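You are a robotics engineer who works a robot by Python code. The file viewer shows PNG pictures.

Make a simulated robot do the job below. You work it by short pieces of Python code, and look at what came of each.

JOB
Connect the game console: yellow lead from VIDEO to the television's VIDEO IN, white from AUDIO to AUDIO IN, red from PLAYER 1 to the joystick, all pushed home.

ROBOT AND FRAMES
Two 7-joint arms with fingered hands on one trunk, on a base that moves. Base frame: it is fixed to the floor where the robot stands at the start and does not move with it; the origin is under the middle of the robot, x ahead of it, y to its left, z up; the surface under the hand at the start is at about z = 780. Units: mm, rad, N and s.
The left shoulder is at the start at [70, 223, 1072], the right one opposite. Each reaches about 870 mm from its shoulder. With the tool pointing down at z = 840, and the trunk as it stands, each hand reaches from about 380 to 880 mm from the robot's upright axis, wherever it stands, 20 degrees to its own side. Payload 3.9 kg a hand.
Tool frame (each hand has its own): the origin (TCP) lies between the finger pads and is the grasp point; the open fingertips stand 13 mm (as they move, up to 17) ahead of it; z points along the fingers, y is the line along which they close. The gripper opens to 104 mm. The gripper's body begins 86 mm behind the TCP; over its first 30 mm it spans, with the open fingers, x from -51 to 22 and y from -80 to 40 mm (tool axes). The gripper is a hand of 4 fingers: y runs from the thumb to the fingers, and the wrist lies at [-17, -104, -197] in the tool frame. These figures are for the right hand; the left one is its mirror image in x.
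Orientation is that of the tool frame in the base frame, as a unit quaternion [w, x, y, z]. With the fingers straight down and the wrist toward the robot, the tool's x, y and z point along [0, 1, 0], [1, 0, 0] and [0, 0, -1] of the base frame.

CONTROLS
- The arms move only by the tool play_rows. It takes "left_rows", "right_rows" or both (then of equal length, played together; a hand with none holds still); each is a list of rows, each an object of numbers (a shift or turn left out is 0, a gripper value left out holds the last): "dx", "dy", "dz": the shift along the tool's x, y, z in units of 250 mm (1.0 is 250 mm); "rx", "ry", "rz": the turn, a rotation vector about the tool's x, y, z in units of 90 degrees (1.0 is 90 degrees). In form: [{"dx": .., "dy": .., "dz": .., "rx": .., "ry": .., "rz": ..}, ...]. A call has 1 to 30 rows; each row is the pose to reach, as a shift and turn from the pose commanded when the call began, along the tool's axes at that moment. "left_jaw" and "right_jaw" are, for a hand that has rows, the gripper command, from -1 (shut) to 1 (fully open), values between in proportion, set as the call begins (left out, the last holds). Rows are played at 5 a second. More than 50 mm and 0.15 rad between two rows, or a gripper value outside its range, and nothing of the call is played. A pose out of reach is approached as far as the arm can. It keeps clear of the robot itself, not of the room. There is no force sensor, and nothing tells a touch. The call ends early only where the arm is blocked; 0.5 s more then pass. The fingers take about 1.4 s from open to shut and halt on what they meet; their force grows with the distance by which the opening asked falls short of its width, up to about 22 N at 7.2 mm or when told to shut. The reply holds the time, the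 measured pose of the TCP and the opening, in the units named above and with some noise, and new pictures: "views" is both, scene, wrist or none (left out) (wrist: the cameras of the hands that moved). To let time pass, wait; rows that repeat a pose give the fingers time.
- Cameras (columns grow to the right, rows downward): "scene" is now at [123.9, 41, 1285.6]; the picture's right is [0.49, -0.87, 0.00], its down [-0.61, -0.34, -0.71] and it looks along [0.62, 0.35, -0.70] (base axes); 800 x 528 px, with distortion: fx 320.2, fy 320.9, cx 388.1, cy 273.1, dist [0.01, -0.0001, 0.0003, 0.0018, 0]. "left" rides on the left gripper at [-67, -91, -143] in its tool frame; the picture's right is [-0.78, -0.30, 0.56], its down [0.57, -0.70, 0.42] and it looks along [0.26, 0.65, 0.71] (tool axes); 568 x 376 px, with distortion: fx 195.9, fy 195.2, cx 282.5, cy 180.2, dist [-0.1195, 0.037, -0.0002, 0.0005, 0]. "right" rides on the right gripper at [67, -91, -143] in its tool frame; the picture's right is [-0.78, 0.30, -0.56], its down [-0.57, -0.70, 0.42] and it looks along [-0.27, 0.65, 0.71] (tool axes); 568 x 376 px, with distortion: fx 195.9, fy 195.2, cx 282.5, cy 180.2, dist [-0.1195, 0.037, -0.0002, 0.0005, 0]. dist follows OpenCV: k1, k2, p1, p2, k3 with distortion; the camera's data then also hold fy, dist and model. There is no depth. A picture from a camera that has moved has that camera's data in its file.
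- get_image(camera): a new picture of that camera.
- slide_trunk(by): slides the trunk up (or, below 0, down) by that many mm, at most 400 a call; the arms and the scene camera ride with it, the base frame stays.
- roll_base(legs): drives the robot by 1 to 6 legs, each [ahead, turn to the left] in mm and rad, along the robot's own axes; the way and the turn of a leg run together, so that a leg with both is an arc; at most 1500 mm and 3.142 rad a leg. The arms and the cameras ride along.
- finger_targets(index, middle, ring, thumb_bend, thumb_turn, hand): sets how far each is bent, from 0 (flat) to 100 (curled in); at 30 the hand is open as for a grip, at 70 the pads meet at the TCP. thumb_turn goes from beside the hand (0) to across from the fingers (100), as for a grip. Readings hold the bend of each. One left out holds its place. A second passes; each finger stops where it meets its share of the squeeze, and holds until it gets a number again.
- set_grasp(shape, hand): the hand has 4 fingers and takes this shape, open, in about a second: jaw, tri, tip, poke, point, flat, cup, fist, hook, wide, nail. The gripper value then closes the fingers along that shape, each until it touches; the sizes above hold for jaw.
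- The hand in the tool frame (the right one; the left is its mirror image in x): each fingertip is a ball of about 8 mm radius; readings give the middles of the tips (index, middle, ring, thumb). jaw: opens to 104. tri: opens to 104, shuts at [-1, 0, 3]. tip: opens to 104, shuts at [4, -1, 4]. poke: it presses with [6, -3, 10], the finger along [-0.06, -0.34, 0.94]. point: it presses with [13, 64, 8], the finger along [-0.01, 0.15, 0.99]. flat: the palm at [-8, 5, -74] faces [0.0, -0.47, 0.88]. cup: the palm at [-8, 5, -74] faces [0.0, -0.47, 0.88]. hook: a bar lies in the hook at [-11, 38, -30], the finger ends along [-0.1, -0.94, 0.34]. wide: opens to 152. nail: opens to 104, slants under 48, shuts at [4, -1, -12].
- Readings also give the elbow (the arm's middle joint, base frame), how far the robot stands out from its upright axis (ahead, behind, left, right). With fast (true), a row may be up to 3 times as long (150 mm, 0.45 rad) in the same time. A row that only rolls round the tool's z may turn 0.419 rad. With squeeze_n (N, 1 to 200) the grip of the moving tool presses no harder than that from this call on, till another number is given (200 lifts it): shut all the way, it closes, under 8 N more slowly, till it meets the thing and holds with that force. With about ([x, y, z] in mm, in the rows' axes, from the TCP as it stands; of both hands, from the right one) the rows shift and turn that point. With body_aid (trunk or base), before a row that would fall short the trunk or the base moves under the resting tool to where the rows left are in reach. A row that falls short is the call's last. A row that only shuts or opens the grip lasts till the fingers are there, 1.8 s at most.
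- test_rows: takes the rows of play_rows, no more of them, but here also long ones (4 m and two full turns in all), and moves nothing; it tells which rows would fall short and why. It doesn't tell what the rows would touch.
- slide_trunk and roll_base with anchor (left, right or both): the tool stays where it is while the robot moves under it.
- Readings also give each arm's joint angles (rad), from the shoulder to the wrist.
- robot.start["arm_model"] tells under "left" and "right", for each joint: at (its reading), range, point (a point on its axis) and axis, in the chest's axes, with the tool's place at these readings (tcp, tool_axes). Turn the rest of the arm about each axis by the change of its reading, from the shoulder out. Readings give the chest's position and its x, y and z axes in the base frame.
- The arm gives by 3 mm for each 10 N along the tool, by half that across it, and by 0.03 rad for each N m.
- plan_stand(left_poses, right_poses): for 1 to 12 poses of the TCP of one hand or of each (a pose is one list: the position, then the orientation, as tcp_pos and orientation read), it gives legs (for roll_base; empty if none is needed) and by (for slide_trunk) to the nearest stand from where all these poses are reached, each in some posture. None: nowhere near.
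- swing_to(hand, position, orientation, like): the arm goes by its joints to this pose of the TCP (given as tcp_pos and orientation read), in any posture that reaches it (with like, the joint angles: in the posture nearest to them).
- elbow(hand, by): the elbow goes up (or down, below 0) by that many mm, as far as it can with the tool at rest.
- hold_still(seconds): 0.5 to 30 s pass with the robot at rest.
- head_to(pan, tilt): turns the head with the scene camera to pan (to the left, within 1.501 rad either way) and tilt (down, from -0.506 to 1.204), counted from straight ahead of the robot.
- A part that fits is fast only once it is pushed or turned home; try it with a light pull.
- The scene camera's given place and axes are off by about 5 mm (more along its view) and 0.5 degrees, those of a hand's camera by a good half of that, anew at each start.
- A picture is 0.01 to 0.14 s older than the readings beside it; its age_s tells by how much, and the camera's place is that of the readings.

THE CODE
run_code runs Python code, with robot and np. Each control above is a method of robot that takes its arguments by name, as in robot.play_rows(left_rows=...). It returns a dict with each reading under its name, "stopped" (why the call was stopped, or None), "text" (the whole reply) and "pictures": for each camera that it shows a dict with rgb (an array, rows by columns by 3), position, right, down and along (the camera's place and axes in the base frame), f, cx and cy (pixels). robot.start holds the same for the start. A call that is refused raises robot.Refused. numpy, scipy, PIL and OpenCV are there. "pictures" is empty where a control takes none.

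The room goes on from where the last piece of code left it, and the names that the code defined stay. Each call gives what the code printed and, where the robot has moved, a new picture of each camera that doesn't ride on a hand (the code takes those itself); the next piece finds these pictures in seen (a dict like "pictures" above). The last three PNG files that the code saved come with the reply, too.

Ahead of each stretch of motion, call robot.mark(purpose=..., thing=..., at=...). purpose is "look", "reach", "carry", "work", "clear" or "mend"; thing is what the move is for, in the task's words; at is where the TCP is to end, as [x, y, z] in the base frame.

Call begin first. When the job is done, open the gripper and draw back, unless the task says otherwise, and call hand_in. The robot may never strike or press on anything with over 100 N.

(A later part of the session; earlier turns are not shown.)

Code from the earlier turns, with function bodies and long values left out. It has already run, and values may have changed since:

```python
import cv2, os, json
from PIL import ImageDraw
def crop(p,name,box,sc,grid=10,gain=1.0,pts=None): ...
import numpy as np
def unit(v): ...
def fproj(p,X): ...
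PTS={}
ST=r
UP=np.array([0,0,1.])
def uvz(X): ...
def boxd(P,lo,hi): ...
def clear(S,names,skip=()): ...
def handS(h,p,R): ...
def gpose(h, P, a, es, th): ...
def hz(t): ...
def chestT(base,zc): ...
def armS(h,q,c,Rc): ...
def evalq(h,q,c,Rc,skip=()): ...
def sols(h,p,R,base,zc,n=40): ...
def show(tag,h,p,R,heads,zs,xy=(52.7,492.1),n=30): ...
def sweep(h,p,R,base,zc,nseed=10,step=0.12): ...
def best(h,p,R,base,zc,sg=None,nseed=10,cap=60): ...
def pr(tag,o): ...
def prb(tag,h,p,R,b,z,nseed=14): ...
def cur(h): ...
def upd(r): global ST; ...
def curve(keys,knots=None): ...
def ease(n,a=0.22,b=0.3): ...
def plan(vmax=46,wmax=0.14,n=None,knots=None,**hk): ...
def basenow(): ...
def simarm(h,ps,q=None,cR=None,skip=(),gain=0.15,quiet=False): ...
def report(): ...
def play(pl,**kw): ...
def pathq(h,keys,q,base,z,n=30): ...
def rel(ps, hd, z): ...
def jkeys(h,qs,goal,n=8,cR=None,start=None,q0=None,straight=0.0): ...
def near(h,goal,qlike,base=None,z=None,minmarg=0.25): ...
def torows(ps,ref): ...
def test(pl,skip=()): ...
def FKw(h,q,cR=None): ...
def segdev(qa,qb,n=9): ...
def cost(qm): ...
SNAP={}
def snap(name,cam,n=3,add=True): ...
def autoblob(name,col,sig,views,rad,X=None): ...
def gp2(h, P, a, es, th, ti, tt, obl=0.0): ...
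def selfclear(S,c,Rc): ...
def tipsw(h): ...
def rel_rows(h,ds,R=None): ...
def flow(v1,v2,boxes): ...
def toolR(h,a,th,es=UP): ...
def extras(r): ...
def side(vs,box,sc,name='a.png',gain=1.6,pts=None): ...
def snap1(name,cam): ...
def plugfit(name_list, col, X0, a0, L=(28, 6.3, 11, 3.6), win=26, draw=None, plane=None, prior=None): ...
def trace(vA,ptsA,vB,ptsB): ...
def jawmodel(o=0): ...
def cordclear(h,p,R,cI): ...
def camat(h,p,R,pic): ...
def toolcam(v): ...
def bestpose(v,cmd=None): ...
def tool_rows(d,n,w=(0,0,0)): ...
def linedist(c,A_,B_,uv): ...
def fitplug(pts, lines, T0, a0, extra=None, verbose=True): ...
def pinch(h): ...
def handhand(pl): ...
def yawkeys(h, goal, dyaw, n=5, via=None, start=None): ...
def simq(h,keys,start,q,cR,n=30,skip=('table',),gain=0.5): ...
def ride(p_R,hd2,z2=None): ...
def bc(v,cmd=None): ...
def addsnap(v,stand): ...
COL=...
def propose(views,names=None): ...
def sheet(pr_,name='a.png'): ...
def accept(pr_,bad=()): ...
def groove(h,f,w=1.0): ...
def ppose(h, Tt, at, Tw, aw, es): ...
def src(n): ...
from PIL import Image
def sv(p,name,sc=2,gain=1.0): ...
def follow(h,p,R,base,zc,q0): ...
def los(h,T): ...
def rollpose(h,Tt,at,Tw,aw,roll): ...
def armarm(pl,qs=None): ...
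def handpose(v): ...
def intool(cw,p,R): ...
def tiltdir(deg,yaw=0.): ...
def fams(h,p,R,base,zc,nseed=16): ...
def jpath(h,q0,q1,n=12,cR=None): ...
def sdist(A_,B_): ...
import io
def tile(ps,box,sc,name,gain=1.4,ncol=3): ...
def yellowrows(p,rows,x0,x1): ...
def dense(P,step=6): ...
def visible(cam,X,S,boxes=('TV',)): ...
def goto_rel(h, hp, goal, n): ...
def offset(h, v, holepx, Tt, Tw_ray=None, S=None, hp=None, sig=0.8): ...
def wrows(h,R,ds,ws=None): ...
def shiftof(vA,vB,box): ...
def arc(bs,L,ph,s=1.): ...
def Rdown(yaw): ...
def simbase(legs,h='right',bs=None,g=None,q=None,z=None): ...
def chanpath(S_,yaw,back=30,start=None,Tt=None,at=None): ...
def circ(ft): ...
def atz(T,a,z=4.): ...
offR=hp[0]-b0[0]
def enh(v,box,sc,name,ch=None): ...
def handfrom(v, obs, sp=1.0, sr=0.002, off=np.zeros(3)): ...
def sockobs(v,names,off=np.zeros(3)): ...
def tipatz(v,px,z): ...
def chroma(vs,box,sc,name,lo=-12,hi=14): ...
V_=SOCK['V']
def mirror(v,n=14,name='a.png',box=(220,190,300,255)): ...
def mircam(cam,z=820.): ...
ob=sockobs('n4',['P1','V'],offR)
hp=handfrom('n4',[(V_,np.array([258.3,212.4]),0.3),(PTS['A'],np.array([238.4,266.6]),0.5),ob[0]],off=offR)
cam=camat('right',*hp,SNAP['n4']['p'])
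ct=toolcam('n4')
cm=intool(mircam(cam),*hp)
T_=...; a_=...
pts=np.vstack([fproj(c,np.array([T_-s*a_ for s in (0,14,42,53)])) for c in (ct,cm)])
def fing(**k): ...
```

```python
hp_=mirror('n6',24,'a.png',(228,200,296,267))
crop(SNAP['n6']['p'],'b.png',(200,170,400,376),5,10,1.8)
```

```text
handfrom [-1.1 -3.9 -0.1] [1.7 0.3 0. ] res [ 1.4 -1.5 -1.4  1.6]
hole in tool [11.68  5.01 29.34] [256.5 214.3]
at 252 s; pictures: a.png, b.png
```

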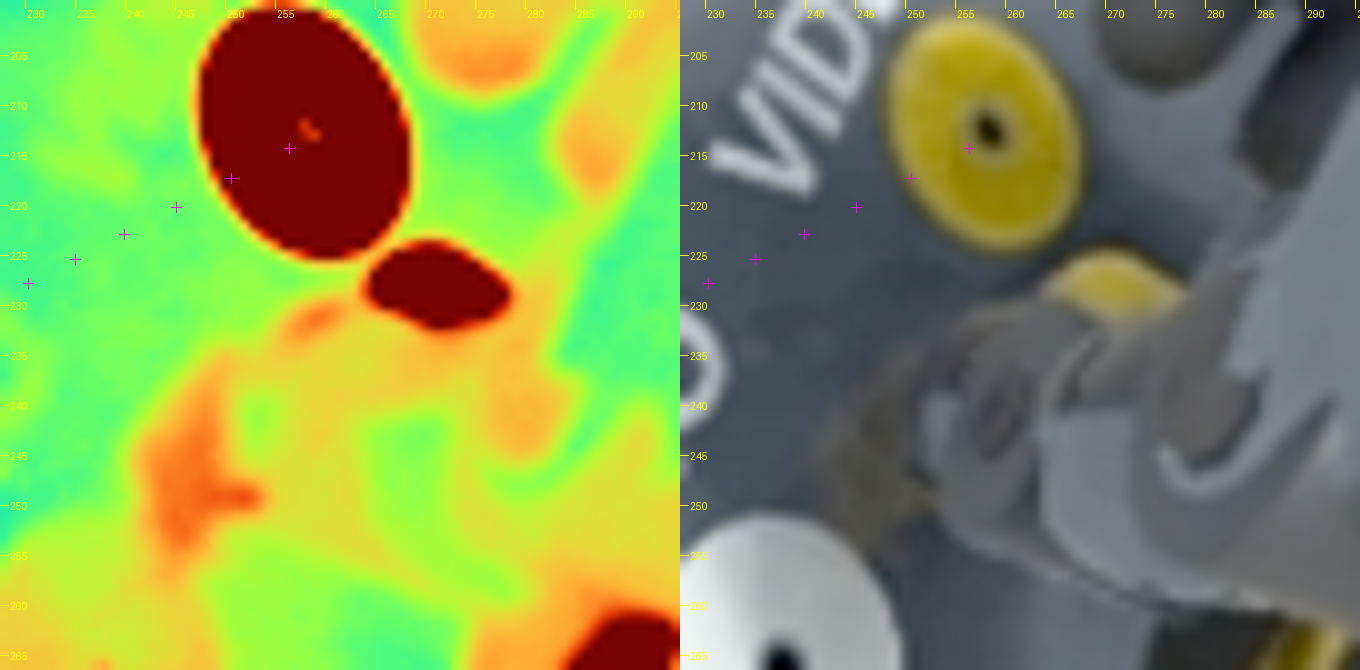

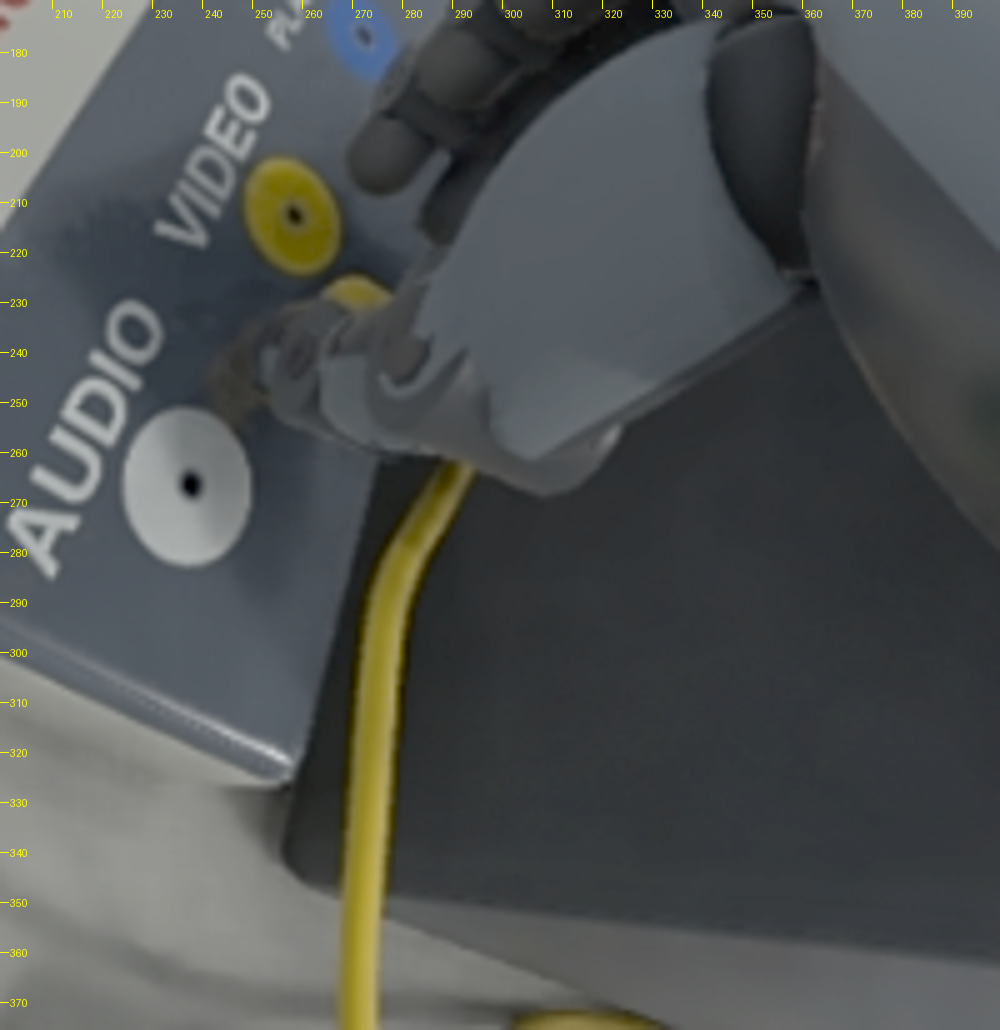

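```python
T2,a2=fitplug([(ct,14,np.array([269.8,231.0]),1.0),(cm,14,np.array([253,239.5]),1.5)],[(ct,np.array([275.3,234.2]),0.7),(cm,np.array([245.8,248.5]),1.0)],T_,a_,extra=lambda T,a:list((a-a_)/0.12))
for s in (0,14,28,42,53): print(s,(T2-s*a2).round(1), (hp[0]+hp[1]@(T2-s*a2))[2].round(1))
def cylpts(T,a,s,r,n=24):
    e1=unit(np.cross(a,[1,0,0.]));e2=np.cross(a,e1);t=np.linspace(0,2*np.pi,n,endpoint=False);return T-s*a+r*(np.outer(np.cos(t),e1)+np.outer(np.sin(t),e2))
def overlay(v,cams,T,a,name,box,sc=12,gain=1.9):
    im=Image.fromarray((255*(SNAP[v]['p']['rgb']/255.)**(1/gain)).astype(np.uint8)).crop(box);im=im.resize((im.width*sc,im.height*sc),Image.BICUBIC);d=ImageDraw.Draw(im)
    for c in cams:
        for s0,s1,r in ((0,14,1.5),(14,42,6.25),(42,53,3.5)):
            P=fproj(c,np.vstack([cylpts(T,a,s0,r),cylpts(T,a,s1,r)]));H=cv2.convexHull(((P-box[:2]+.5)*sc).astype(np.float32))[:,0];d.line([tuple(x) for x in H]+[tuple(H[0])],fill=(255,0,255))
    for x in range((box[0]//5+1)*5,box[2],5): X=(x-box[0]+.5)*sc;d.line([X,0,X,8],fill=(255,255,0));d.text((X+2,8),str(x),fill=(255,255,0))
    for y in range((box[1]//5+1)*5,box[3],5): Y=(y-box[1]+.5)*sc;d.line([0,Y,8,Y],fill=(255,255,0));d.text((10,Y-5),str(y),fill=(255,255,0))
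    im.save(name)
overlay('n6',[ct,cm],T2,a2,'a.png',(228,195,318,275))
overlay('n4',[ct,cm],T_,a_,'b.png',(228,195,318,275))
```

```text
tip [-0.65 -2.99 29.99] a [0.28 0.43 0.86] res [ 0.4  0.3 -0.1 -0.7 -0.2 -0.2  0.3 -0.2 -0. ] sd [1.76 1.71 1.65 5.22 4.5 ]
0 [-0.7 -3.  30. ] 822.3
14 [-4.6 -9.  18. ] 833.7
28 [ -8.6 -14.9   5.9] 845.2
42 [-12.6 -20.9  -6.1] 856.7
53 [-15.7 -25.6 -15.5] 865.7
at 252 s; pictures: a.png, b.png
```

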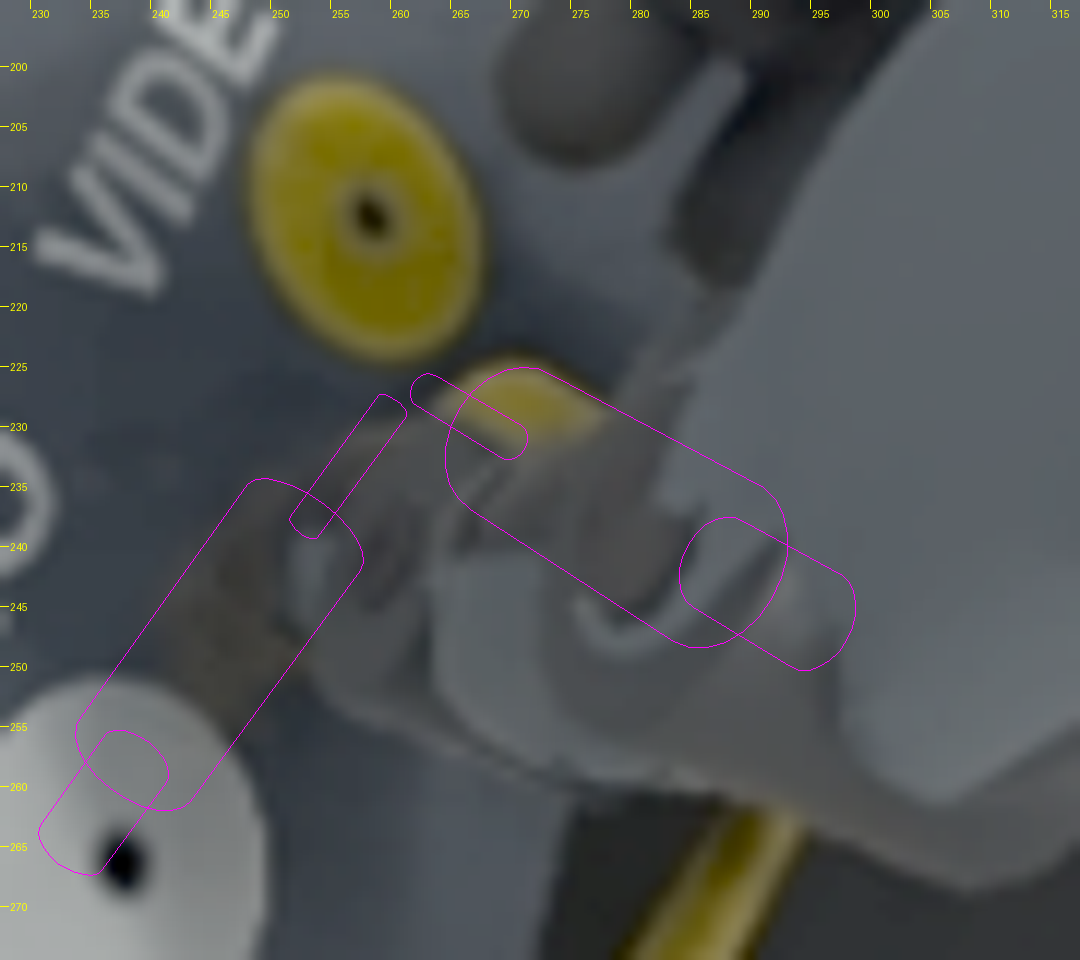

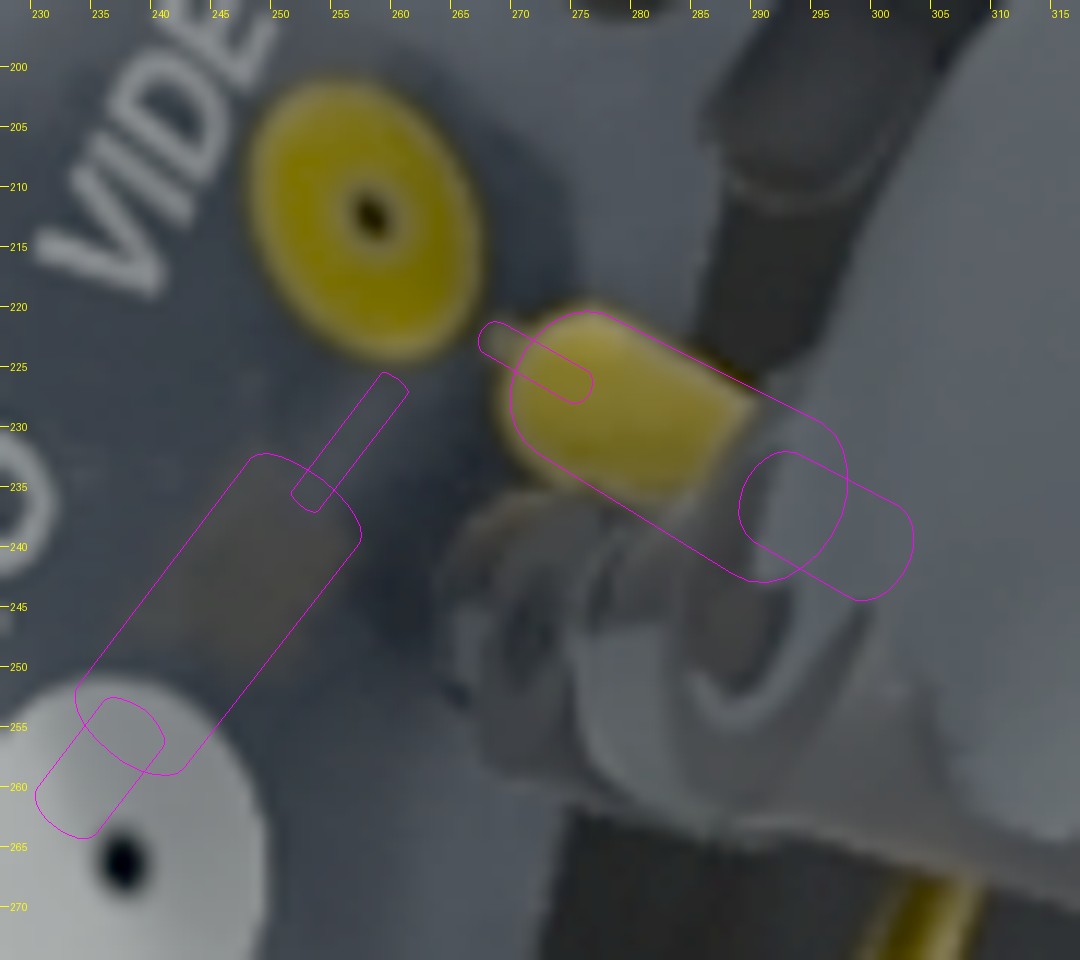

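```python
p,R=cur('right')
d2=R@np.array([-5.5,-5,0.]);d2[2]=0.5
print(d2,uvz(p+d2)-uvz(p))
robot.mark(purpose='mend',thing='yellow lead, console plug',at=(p+d2).tolist())
r=upd(robot.play_rows(right_rows=wrows('right',R,[d2*s for s in ease(2)])));print(r['stopped'],r['right_tcp_pos'],r['right_bend'],r['right_fingertips'])
def look(v,box=(222,195,296,267),n=20):
    ps=[robot.get_image(camera='right')['pictures']['right'] for _ in range(n)];p=dict(ps[0]);a=np.mean([x['rgb'].astype(np.float32) for x in ps],0);p['rgb']=a.round().astype(np.uint8)
    for k in('position','right','down','along'): p[k]=np.mean([x[k] for x in ps],0)
    SNAP[v]=dict(p=p,cam='right',st=dict(ST),f=a)
    sub=a[box[1]:box[3],box[0]:box[2]];s=(sub[...,0]+sub[...,1])/2-sub[...,2];im1=cv2.applyColorMap(np.clip((s+18)/26*255,0,255).astype(np.uint8),cv2.COLORMAP_TURBO)[...,::-1]
    im2=(255*np.clip(sub/130,0,1)**0.6).astype(np.uint8);outs=[]
    for im in (im1,im2):
        full=np.zeros((376,568,3),np.uint8);full[box[1]:box[3],box[0]:box[2]]=im;b=io.BytesIO();b.name='t.png';crop(full,b,box,10,5,1.0);b.seek(0);outs.append(np.array(Image.open(b)))
    Image.fromarray(np.hstack(outs)).save('a.png')
look('n7')
side(['n6','n7'],(220,170,340,376),4,'b.png')
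```

```text
[-5.89  4.53  0.5 ] [-5.52  4.97  0.5 ]
None [680.1, 696.7, 853.5] [66.0, 66.0, 60.0, 59.0, 95.0] [[8.8, 12.8, 4.0], [-11.0, 12.4, 3.1], [-31.5, 20.3, 1.2], [8.2, -27.9, 2.9]]
at 253 s; pictures: scene, a.png, b.png
```

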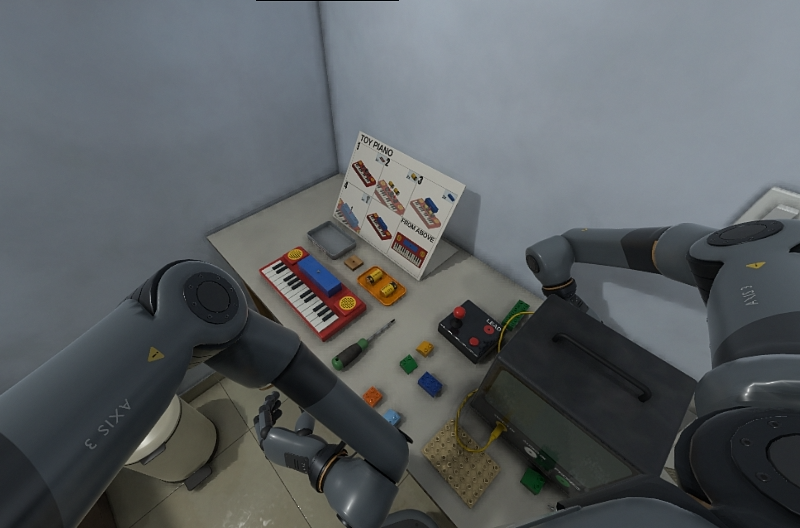

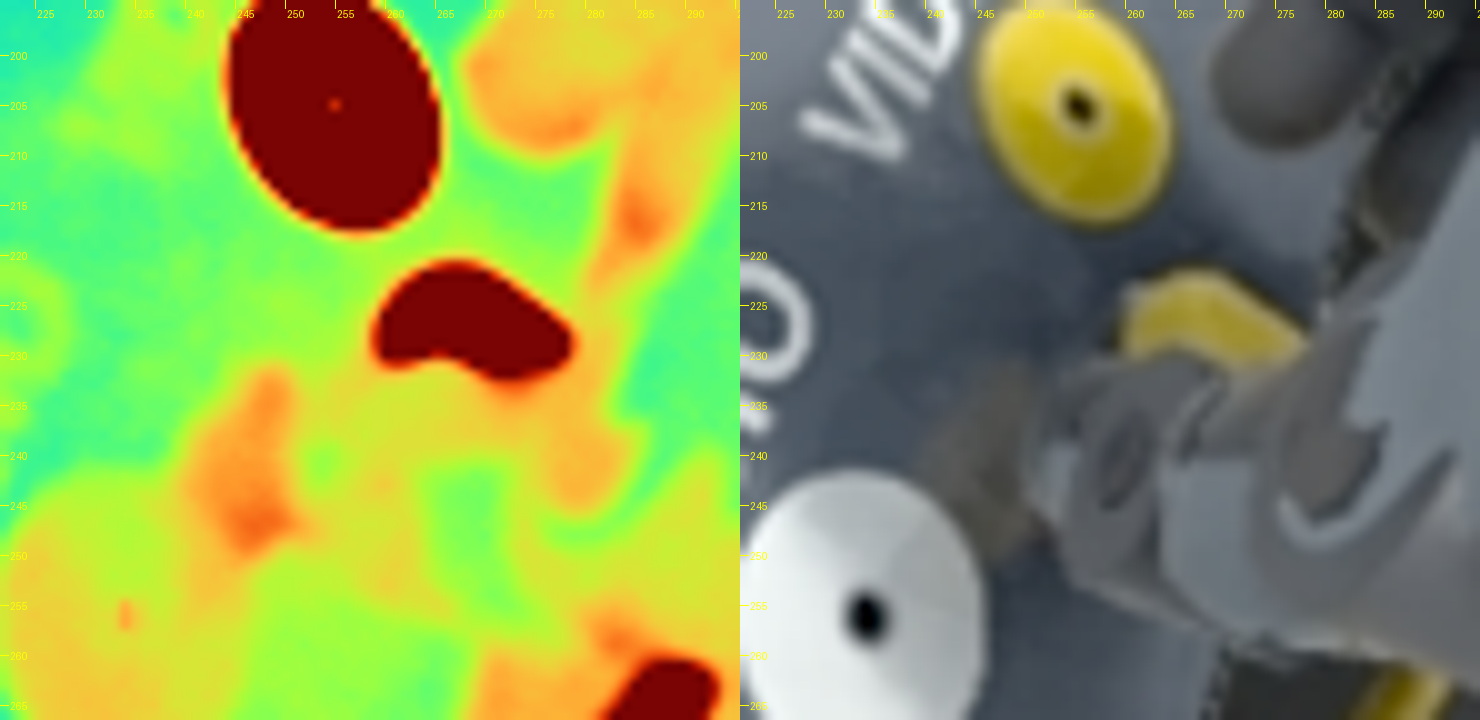

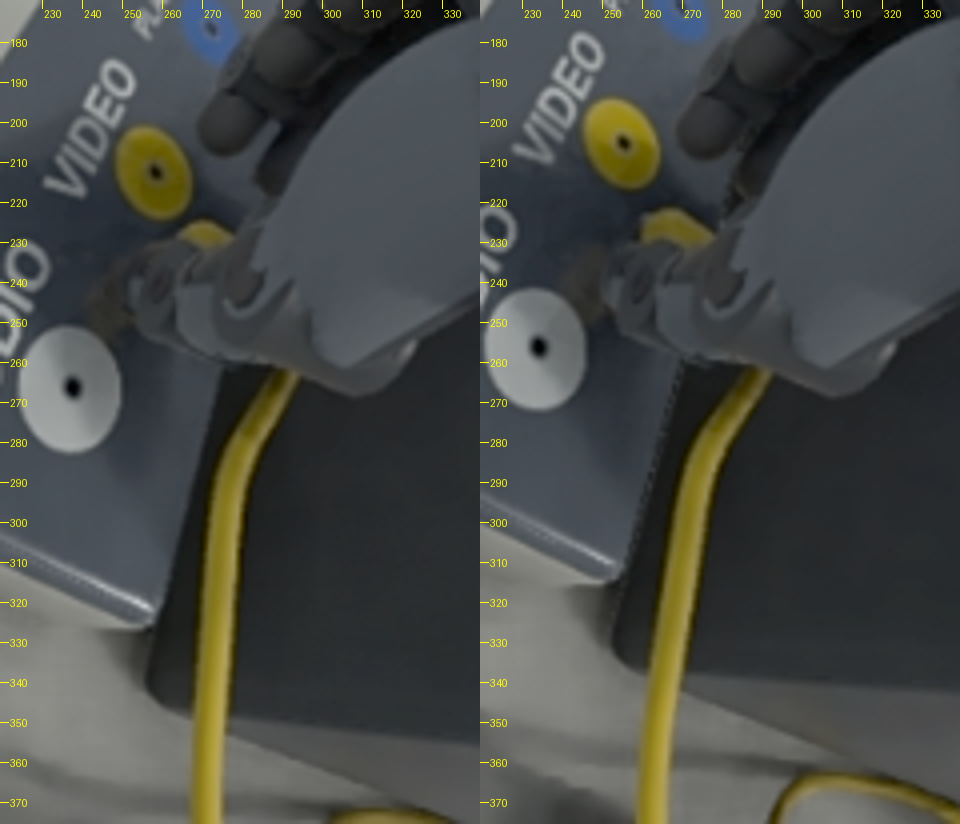

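```python
def holepx(v,uv,r=3):
    a=SNAP[v]['f'] if 'f' in SNAP[v] else SNAP[v]['p']['rgb'].astype(float);g=a[...,:2].mean(2);u,w=int(round(uv[0])),int(round(uv[1]))
    sub=g[w-r:w+r+1,u-r:u+r+1];j,i=np.unravel_index(sub.argmin(),sub.shape);u+=i-r;w+=j-r;sub=g[w-r:w+r+1,u-r:u+r+1];wt=np.clip((sub.min()+np.percentile(sub,70))/2-sub,0,None)
    yy,xx=np.mgrid[-r:r+1,-r:r+1];return np.array([u+(wt*xx).sum()/wt.sum(),w+(wt*yy).sum()/wt.sum()])
def hpose(v,names=('V','A','P2','P1'),off=None):
    off=offR if off is None else off
    p,R=bestpose(v);cam=camat(SNAP[v]['cam'],p+off,R,SNAP[v]['p']);ob=[]
    for n in names:
        uv=holepx(v,fproj(cam,PTS[n]),3 if n in 'VA' else 2);ob.append((PTS[n],uv,0.35));print(n,uv.round(1),end=' ')
    hp=handfrom(v,ob,off=off);cam=camat(SNAP[v]['cam'],*hp,SNAP[v]['p']);return hp,toolcam(v),intool(mircam(cam),*hp)
hp,ct,cm=hpose('n7')
T3,a3=fitplug([(ct,0,np.array([259.8,223.8]),1.0),(ct,14,np.array([265.8,228.3]),0.8),(cm,14,np.array([252.3,236.3]),1.2)],[(ct,np.array([274.0,234.0]),0.7),(cm,np.array([244.8,245.7]),1.0)],T2,a2,extra=lambda T,a:list((a-a2)/0.2))
for s in (0,14,28,42,53): print(s,(T3-s*a3).round(1), (hp[0]+hp[1]@(T3-s*a3))[2].round(1))
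overlay('n7',[ct,cm],T3,a3,'a.png',(228,195,318,275))
def perp(T,a,ft=None):
    ft=np.array(ft or ST['right_fingertips']);e1=unit(np.array([1.,0,0])-a*a[0]);e2=np.cross(a,e1)
    for n,f in zip(('index','mid','ring','thumb'),ft): v=f-T;print(n,'e1 %.1f e2 %.1f dist %.1f s %.1f'%(v@e1,v@e2,np.hypot(v@e1,v@e2),-v@a))
perp(T3,a3)
```

```text
V [255.6 205.4] A [234.3 256.3] P2 [269.6 170.9] P1 [279.7 147.2] handfrom [-0.2  1.   0.2] [-0.9 -0.1 -1.3] res [-0.1 -0.9 -0.8  0.5  0.4  0.5  1.   0.2]
tip [ 3.38 -1.   32.1 ] a [0.3  0.47 0.83] res [-0.2  0.2  0.6  0.5 -0.4 -1.2 -0.1 -0.1  0.1  0.2 -0.1] sd [1.06 0.92 1.24 3.43 2.53]
0 [ 3.4 -1.  32.1] 820.6
14 [-0.9 -7.5 20.5] 831.6
28 [ -5.1 -14.    8.8] 842.7
42 [ -9.3 -20.5  -2.8] 853.8
53 [-12.7 -25.7 -12. ] 862.4
index e1 10.5 e2 25.8 dist 27.8 s 15.3
mid e1 -8.0 e2 25.9 dist 27.1 s 22.2
ring e1 -28.2 e2 33.7 dist 43.9 s 26.3
thumb e1 16.3 e2 -9.2 dist 18.7 s 35.3
at 253 s; pictures: a.png
```

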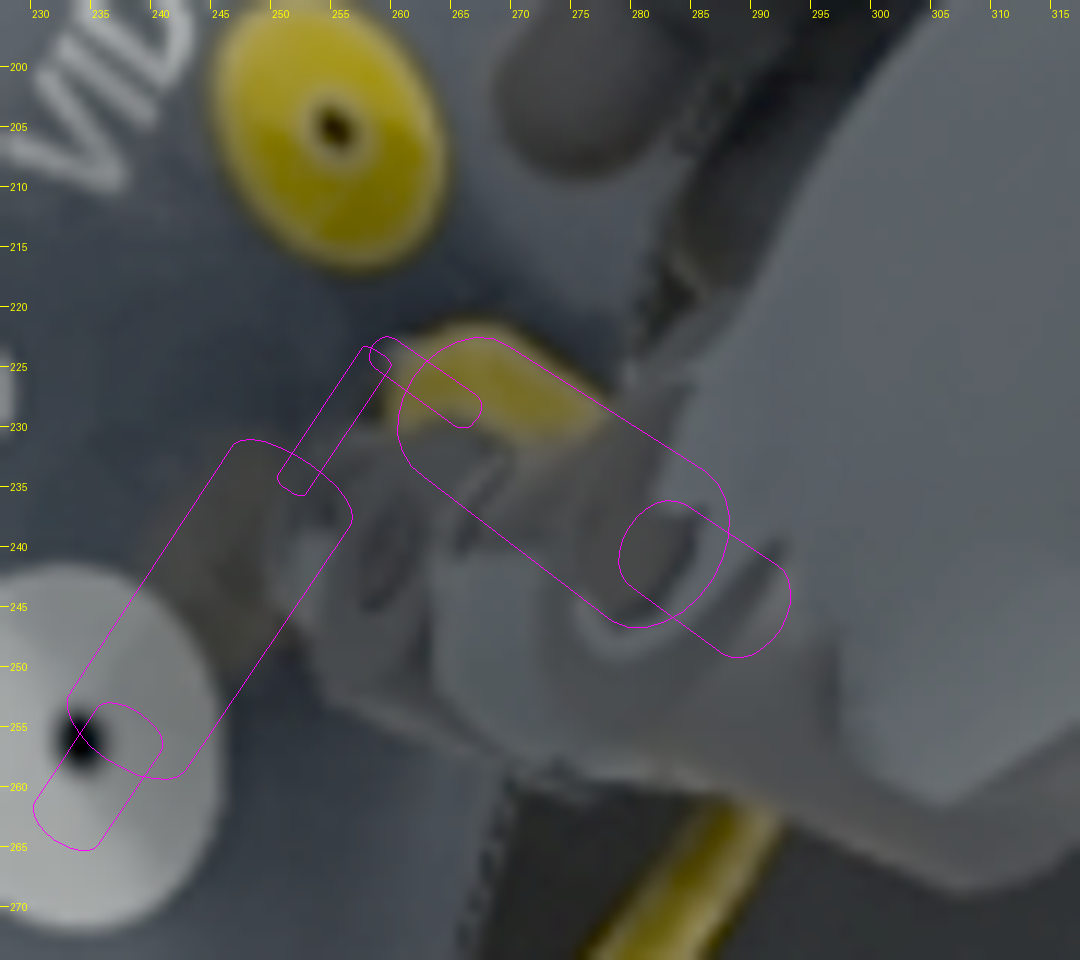

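```python
fing(index=77,middle=77)
look('n8')
perp(T3,a3)
side(['n7','n8'],(220,170,340,376),4,'b.png')
```

```text
254.0 None [76.0, 77.0, 60.0, 60.0, 95.0] [[5.9, -3.8, -4.0], [-11.3, -4.6, -9.3], [-31.5, 20.3, 1.2], [8.2, -27.9, 2.9]] 9.4
index e1 12.3 e2 15.2 dist 19.6 s 30.6
mid e1 -2.5 e2 17.1 dist 17.3 s 40.6
ring e1 -28.2 e2 33.7 dist 43.9 s 26.3
thumb e1 16.3 e2 -9.2 dist 18.7 s 35.3
at 254 s; pictures: scene, a.png, b.png
```

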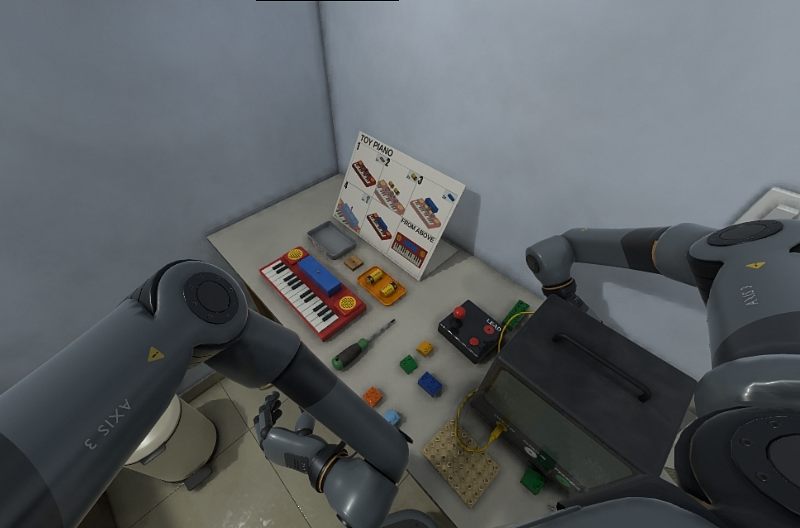

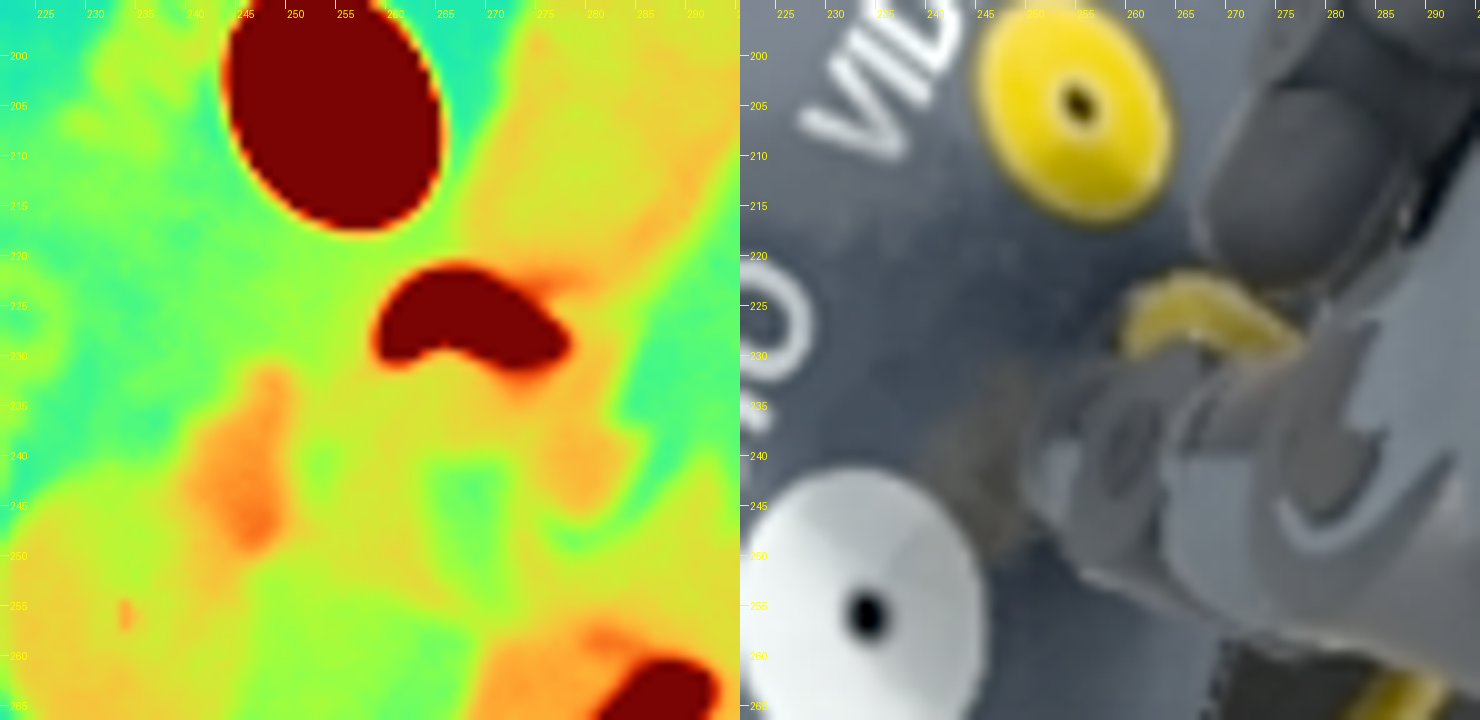

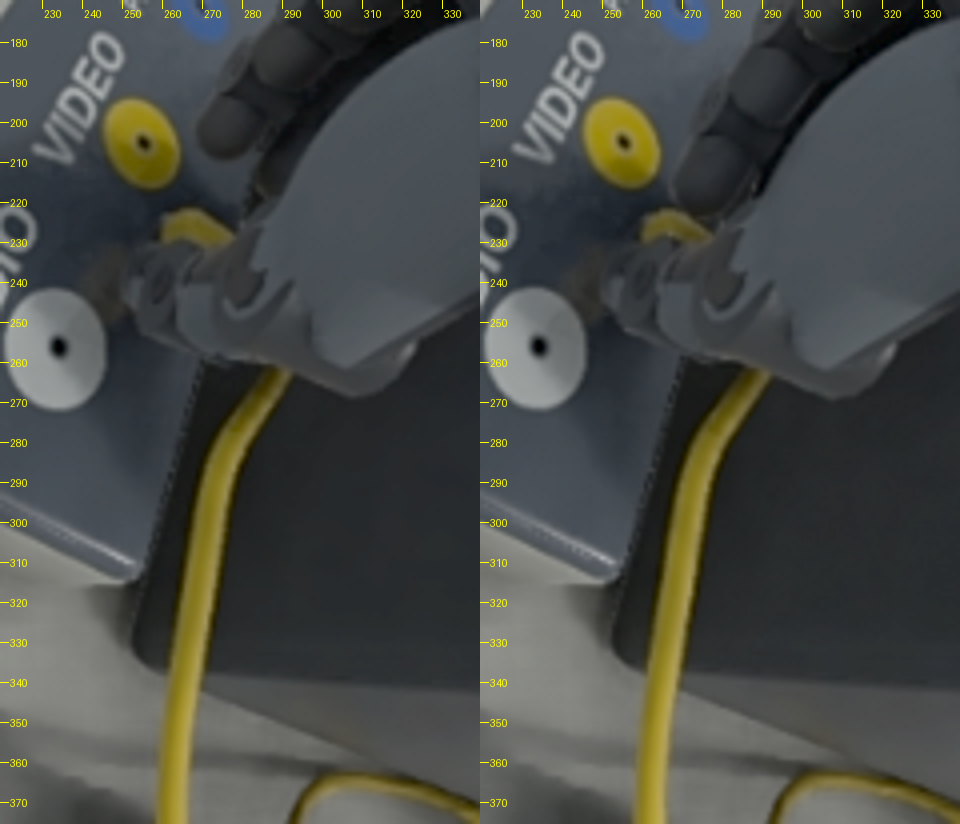

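```python
fing(index=69,middle=69)
p,R=cur('right')
d3=R@np.array([-6,-13,0.]);d3[2]=0.0
print(uvz(p+d3)-uvz(p));test({'right':[(p+d3*s,R) for s in ease(3)]})
robot.mark(purpose='mend',thing='yellow lead, console plug',at=(p+d3).tolist())
r=upd(robot.play_rows(right_rows=wrows('right',R,[d3*s for s in ease(4)])));print(r['stopped'],r['right_tcp_pos'],r['right_bend'],r['right_fingertips'])
look('n9',(222,178,296,260))
side(['n7','n9'],(220,170,340,376),4,'b.png')
```

```text
255.3 None [72.0, 71.0, 60.0, 60.0, 95.0] [[7.1, 4.2, 1.2], [-11.5, 7.1, 2.1], [-31.5, 20.3, 1.2], [8.2, -27.9, 2.9]] 18.3
[-6.14 12.89  0.  ]
right 3 rows hand (9.7, 'TV', 'palm', 2) arm (21.7, 'TV', 'fore', 0) marg (0.43, 6, 0) self 202.6 q [ 0.98  1.15 -1.74  0.94 -1.5   1.58 -0.58] elbow [ 559.  617. 1265.]
['every row is in reach']
None [674.3, 710.6, 854.8] [69.0, 69.0, 60.0, 60.0, 95.0] [[7.5, 8.7, 3.6], [-10.9, 9.2, 3.8], [-31.5, 20.3, 1.2], [8.2, -27.9, 2.9]]
at 257 s; pictures: scene, a.png, b.png
```

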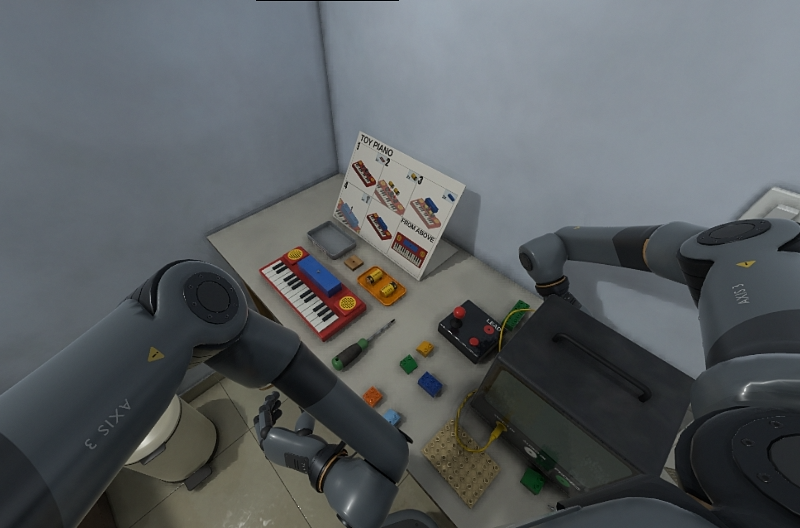

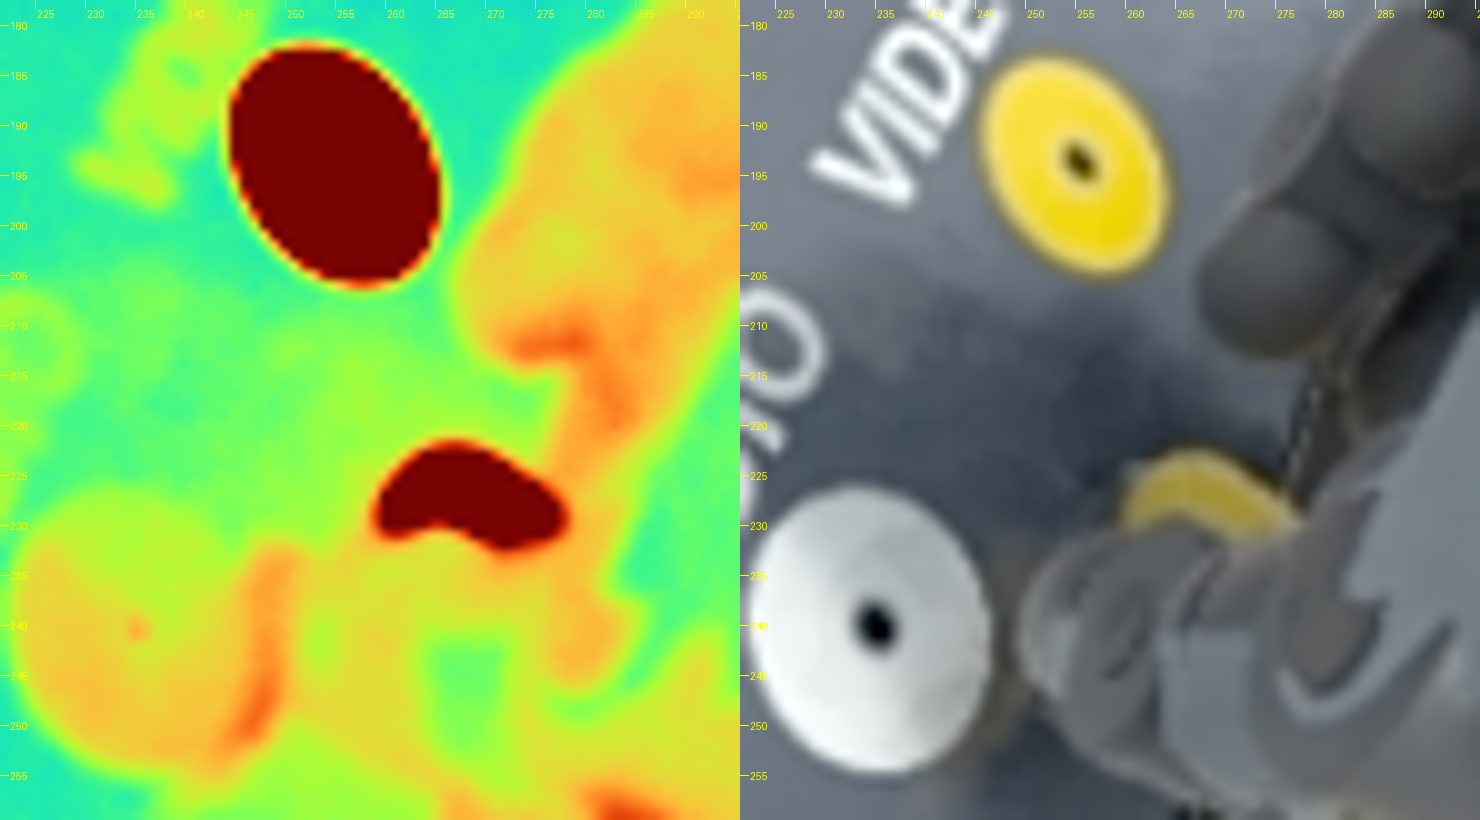

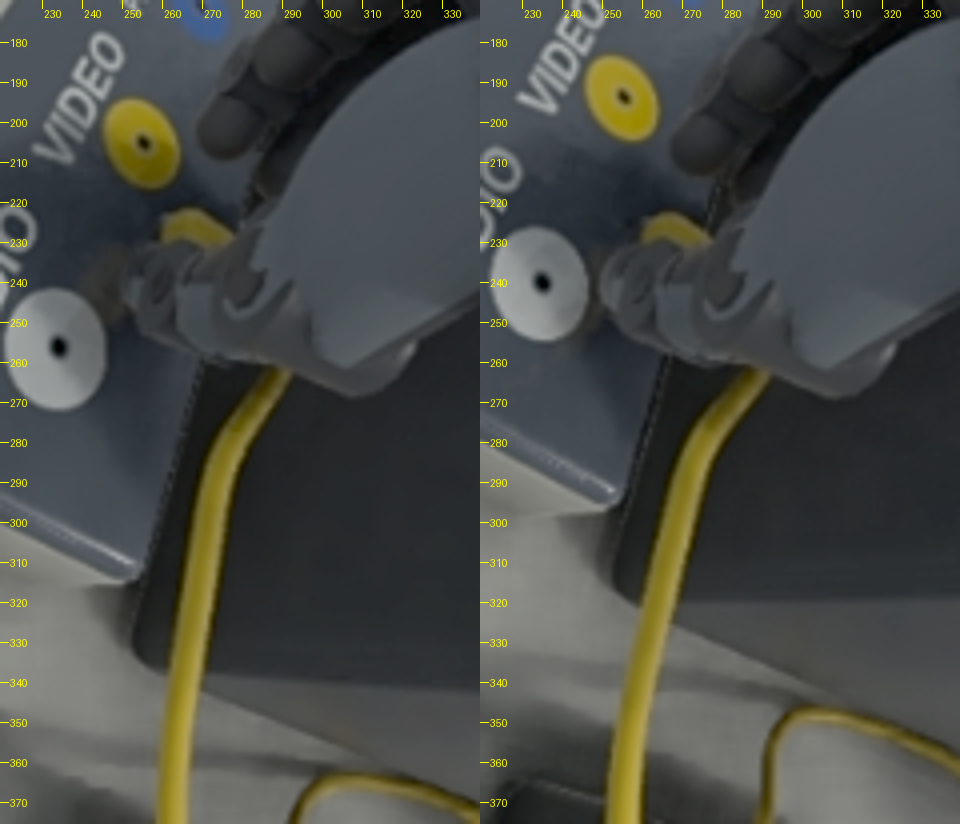

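```python
fing(thumb_bend=62)
look('n10',(222,178,296,260))
side(['n9','n10'],(220,170,340,376),4,'b.png')
```

```text
257.4 None [69.0, 69.0, 60.0, 61.0, 96.0] [[7.5, 8.7, 3.6], [-10.9, 9.2, 3.8], [-31.5, 20.3, 1.2], [8.1, -20.8, 3.1]] 14.6
at 257 s; pictures: scene, a.png, b.png
```

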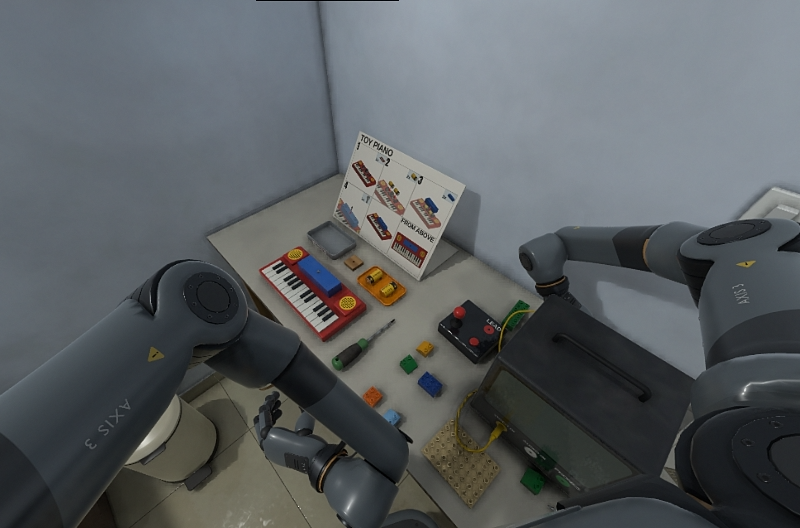

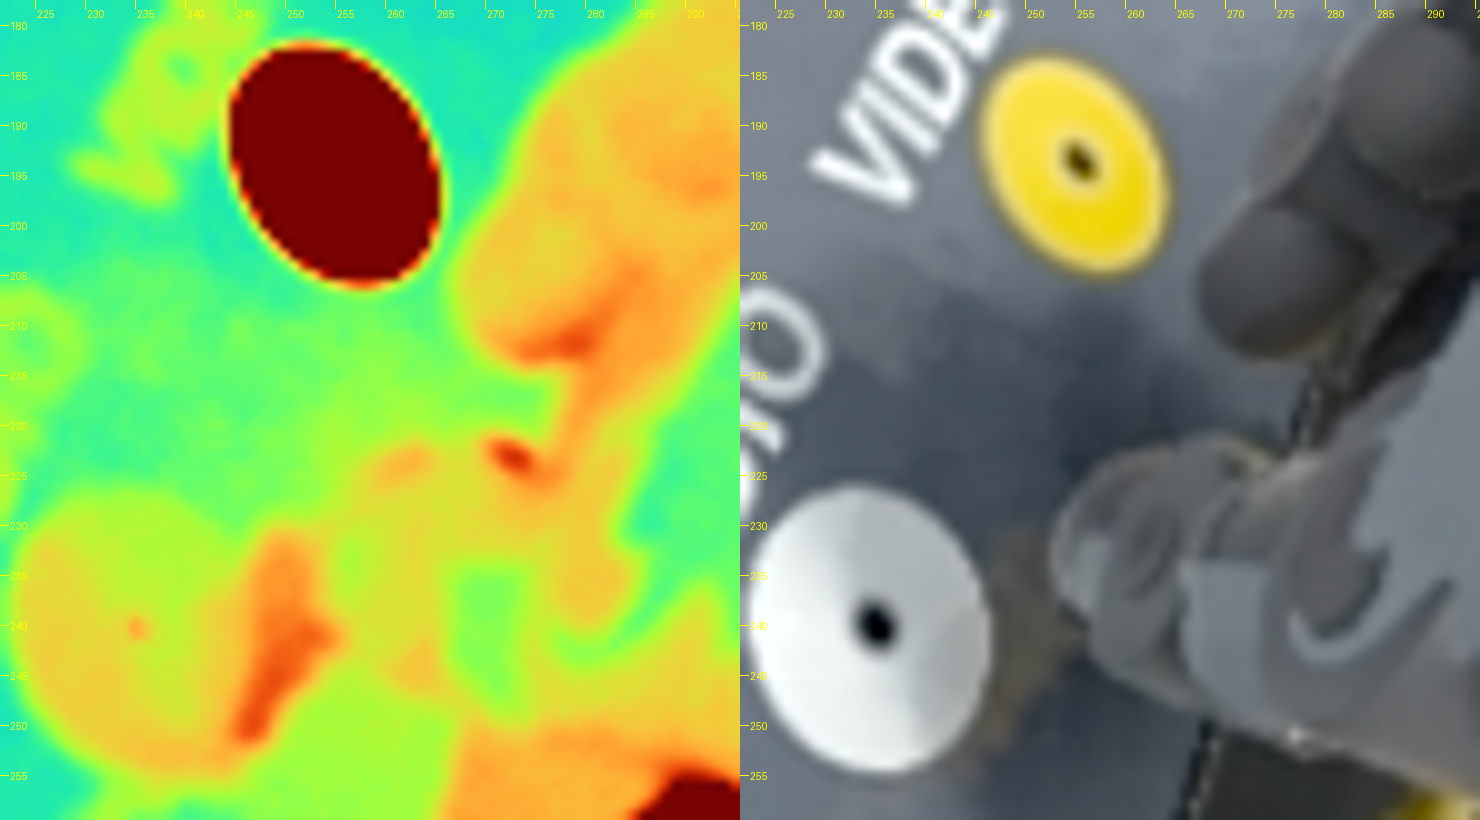

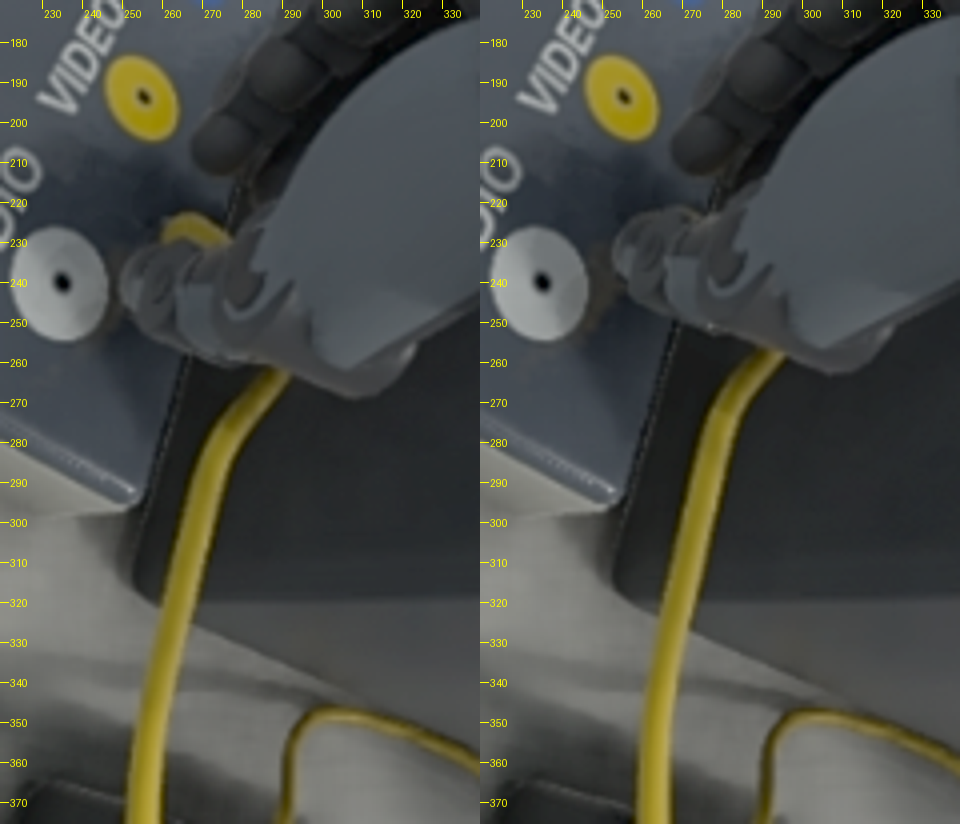

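```python
import time
fing(thumb_bend=52)
look('n11',(222,190,296,272))
side(['n9','n11'],(220,170,340,376),4,'b.png')
```

```text
258.3 None [69.0, 69.0, 60.0, 60.0, 95.0] [[7.5, 8.7, 3.6], [-10.9, 9.2, 3.8], [-31.5, 20.3, 1.2], [7.6, -33.1, 2.5]] 27.2
at 258 s; pictures: scene, a.png, b.png
```

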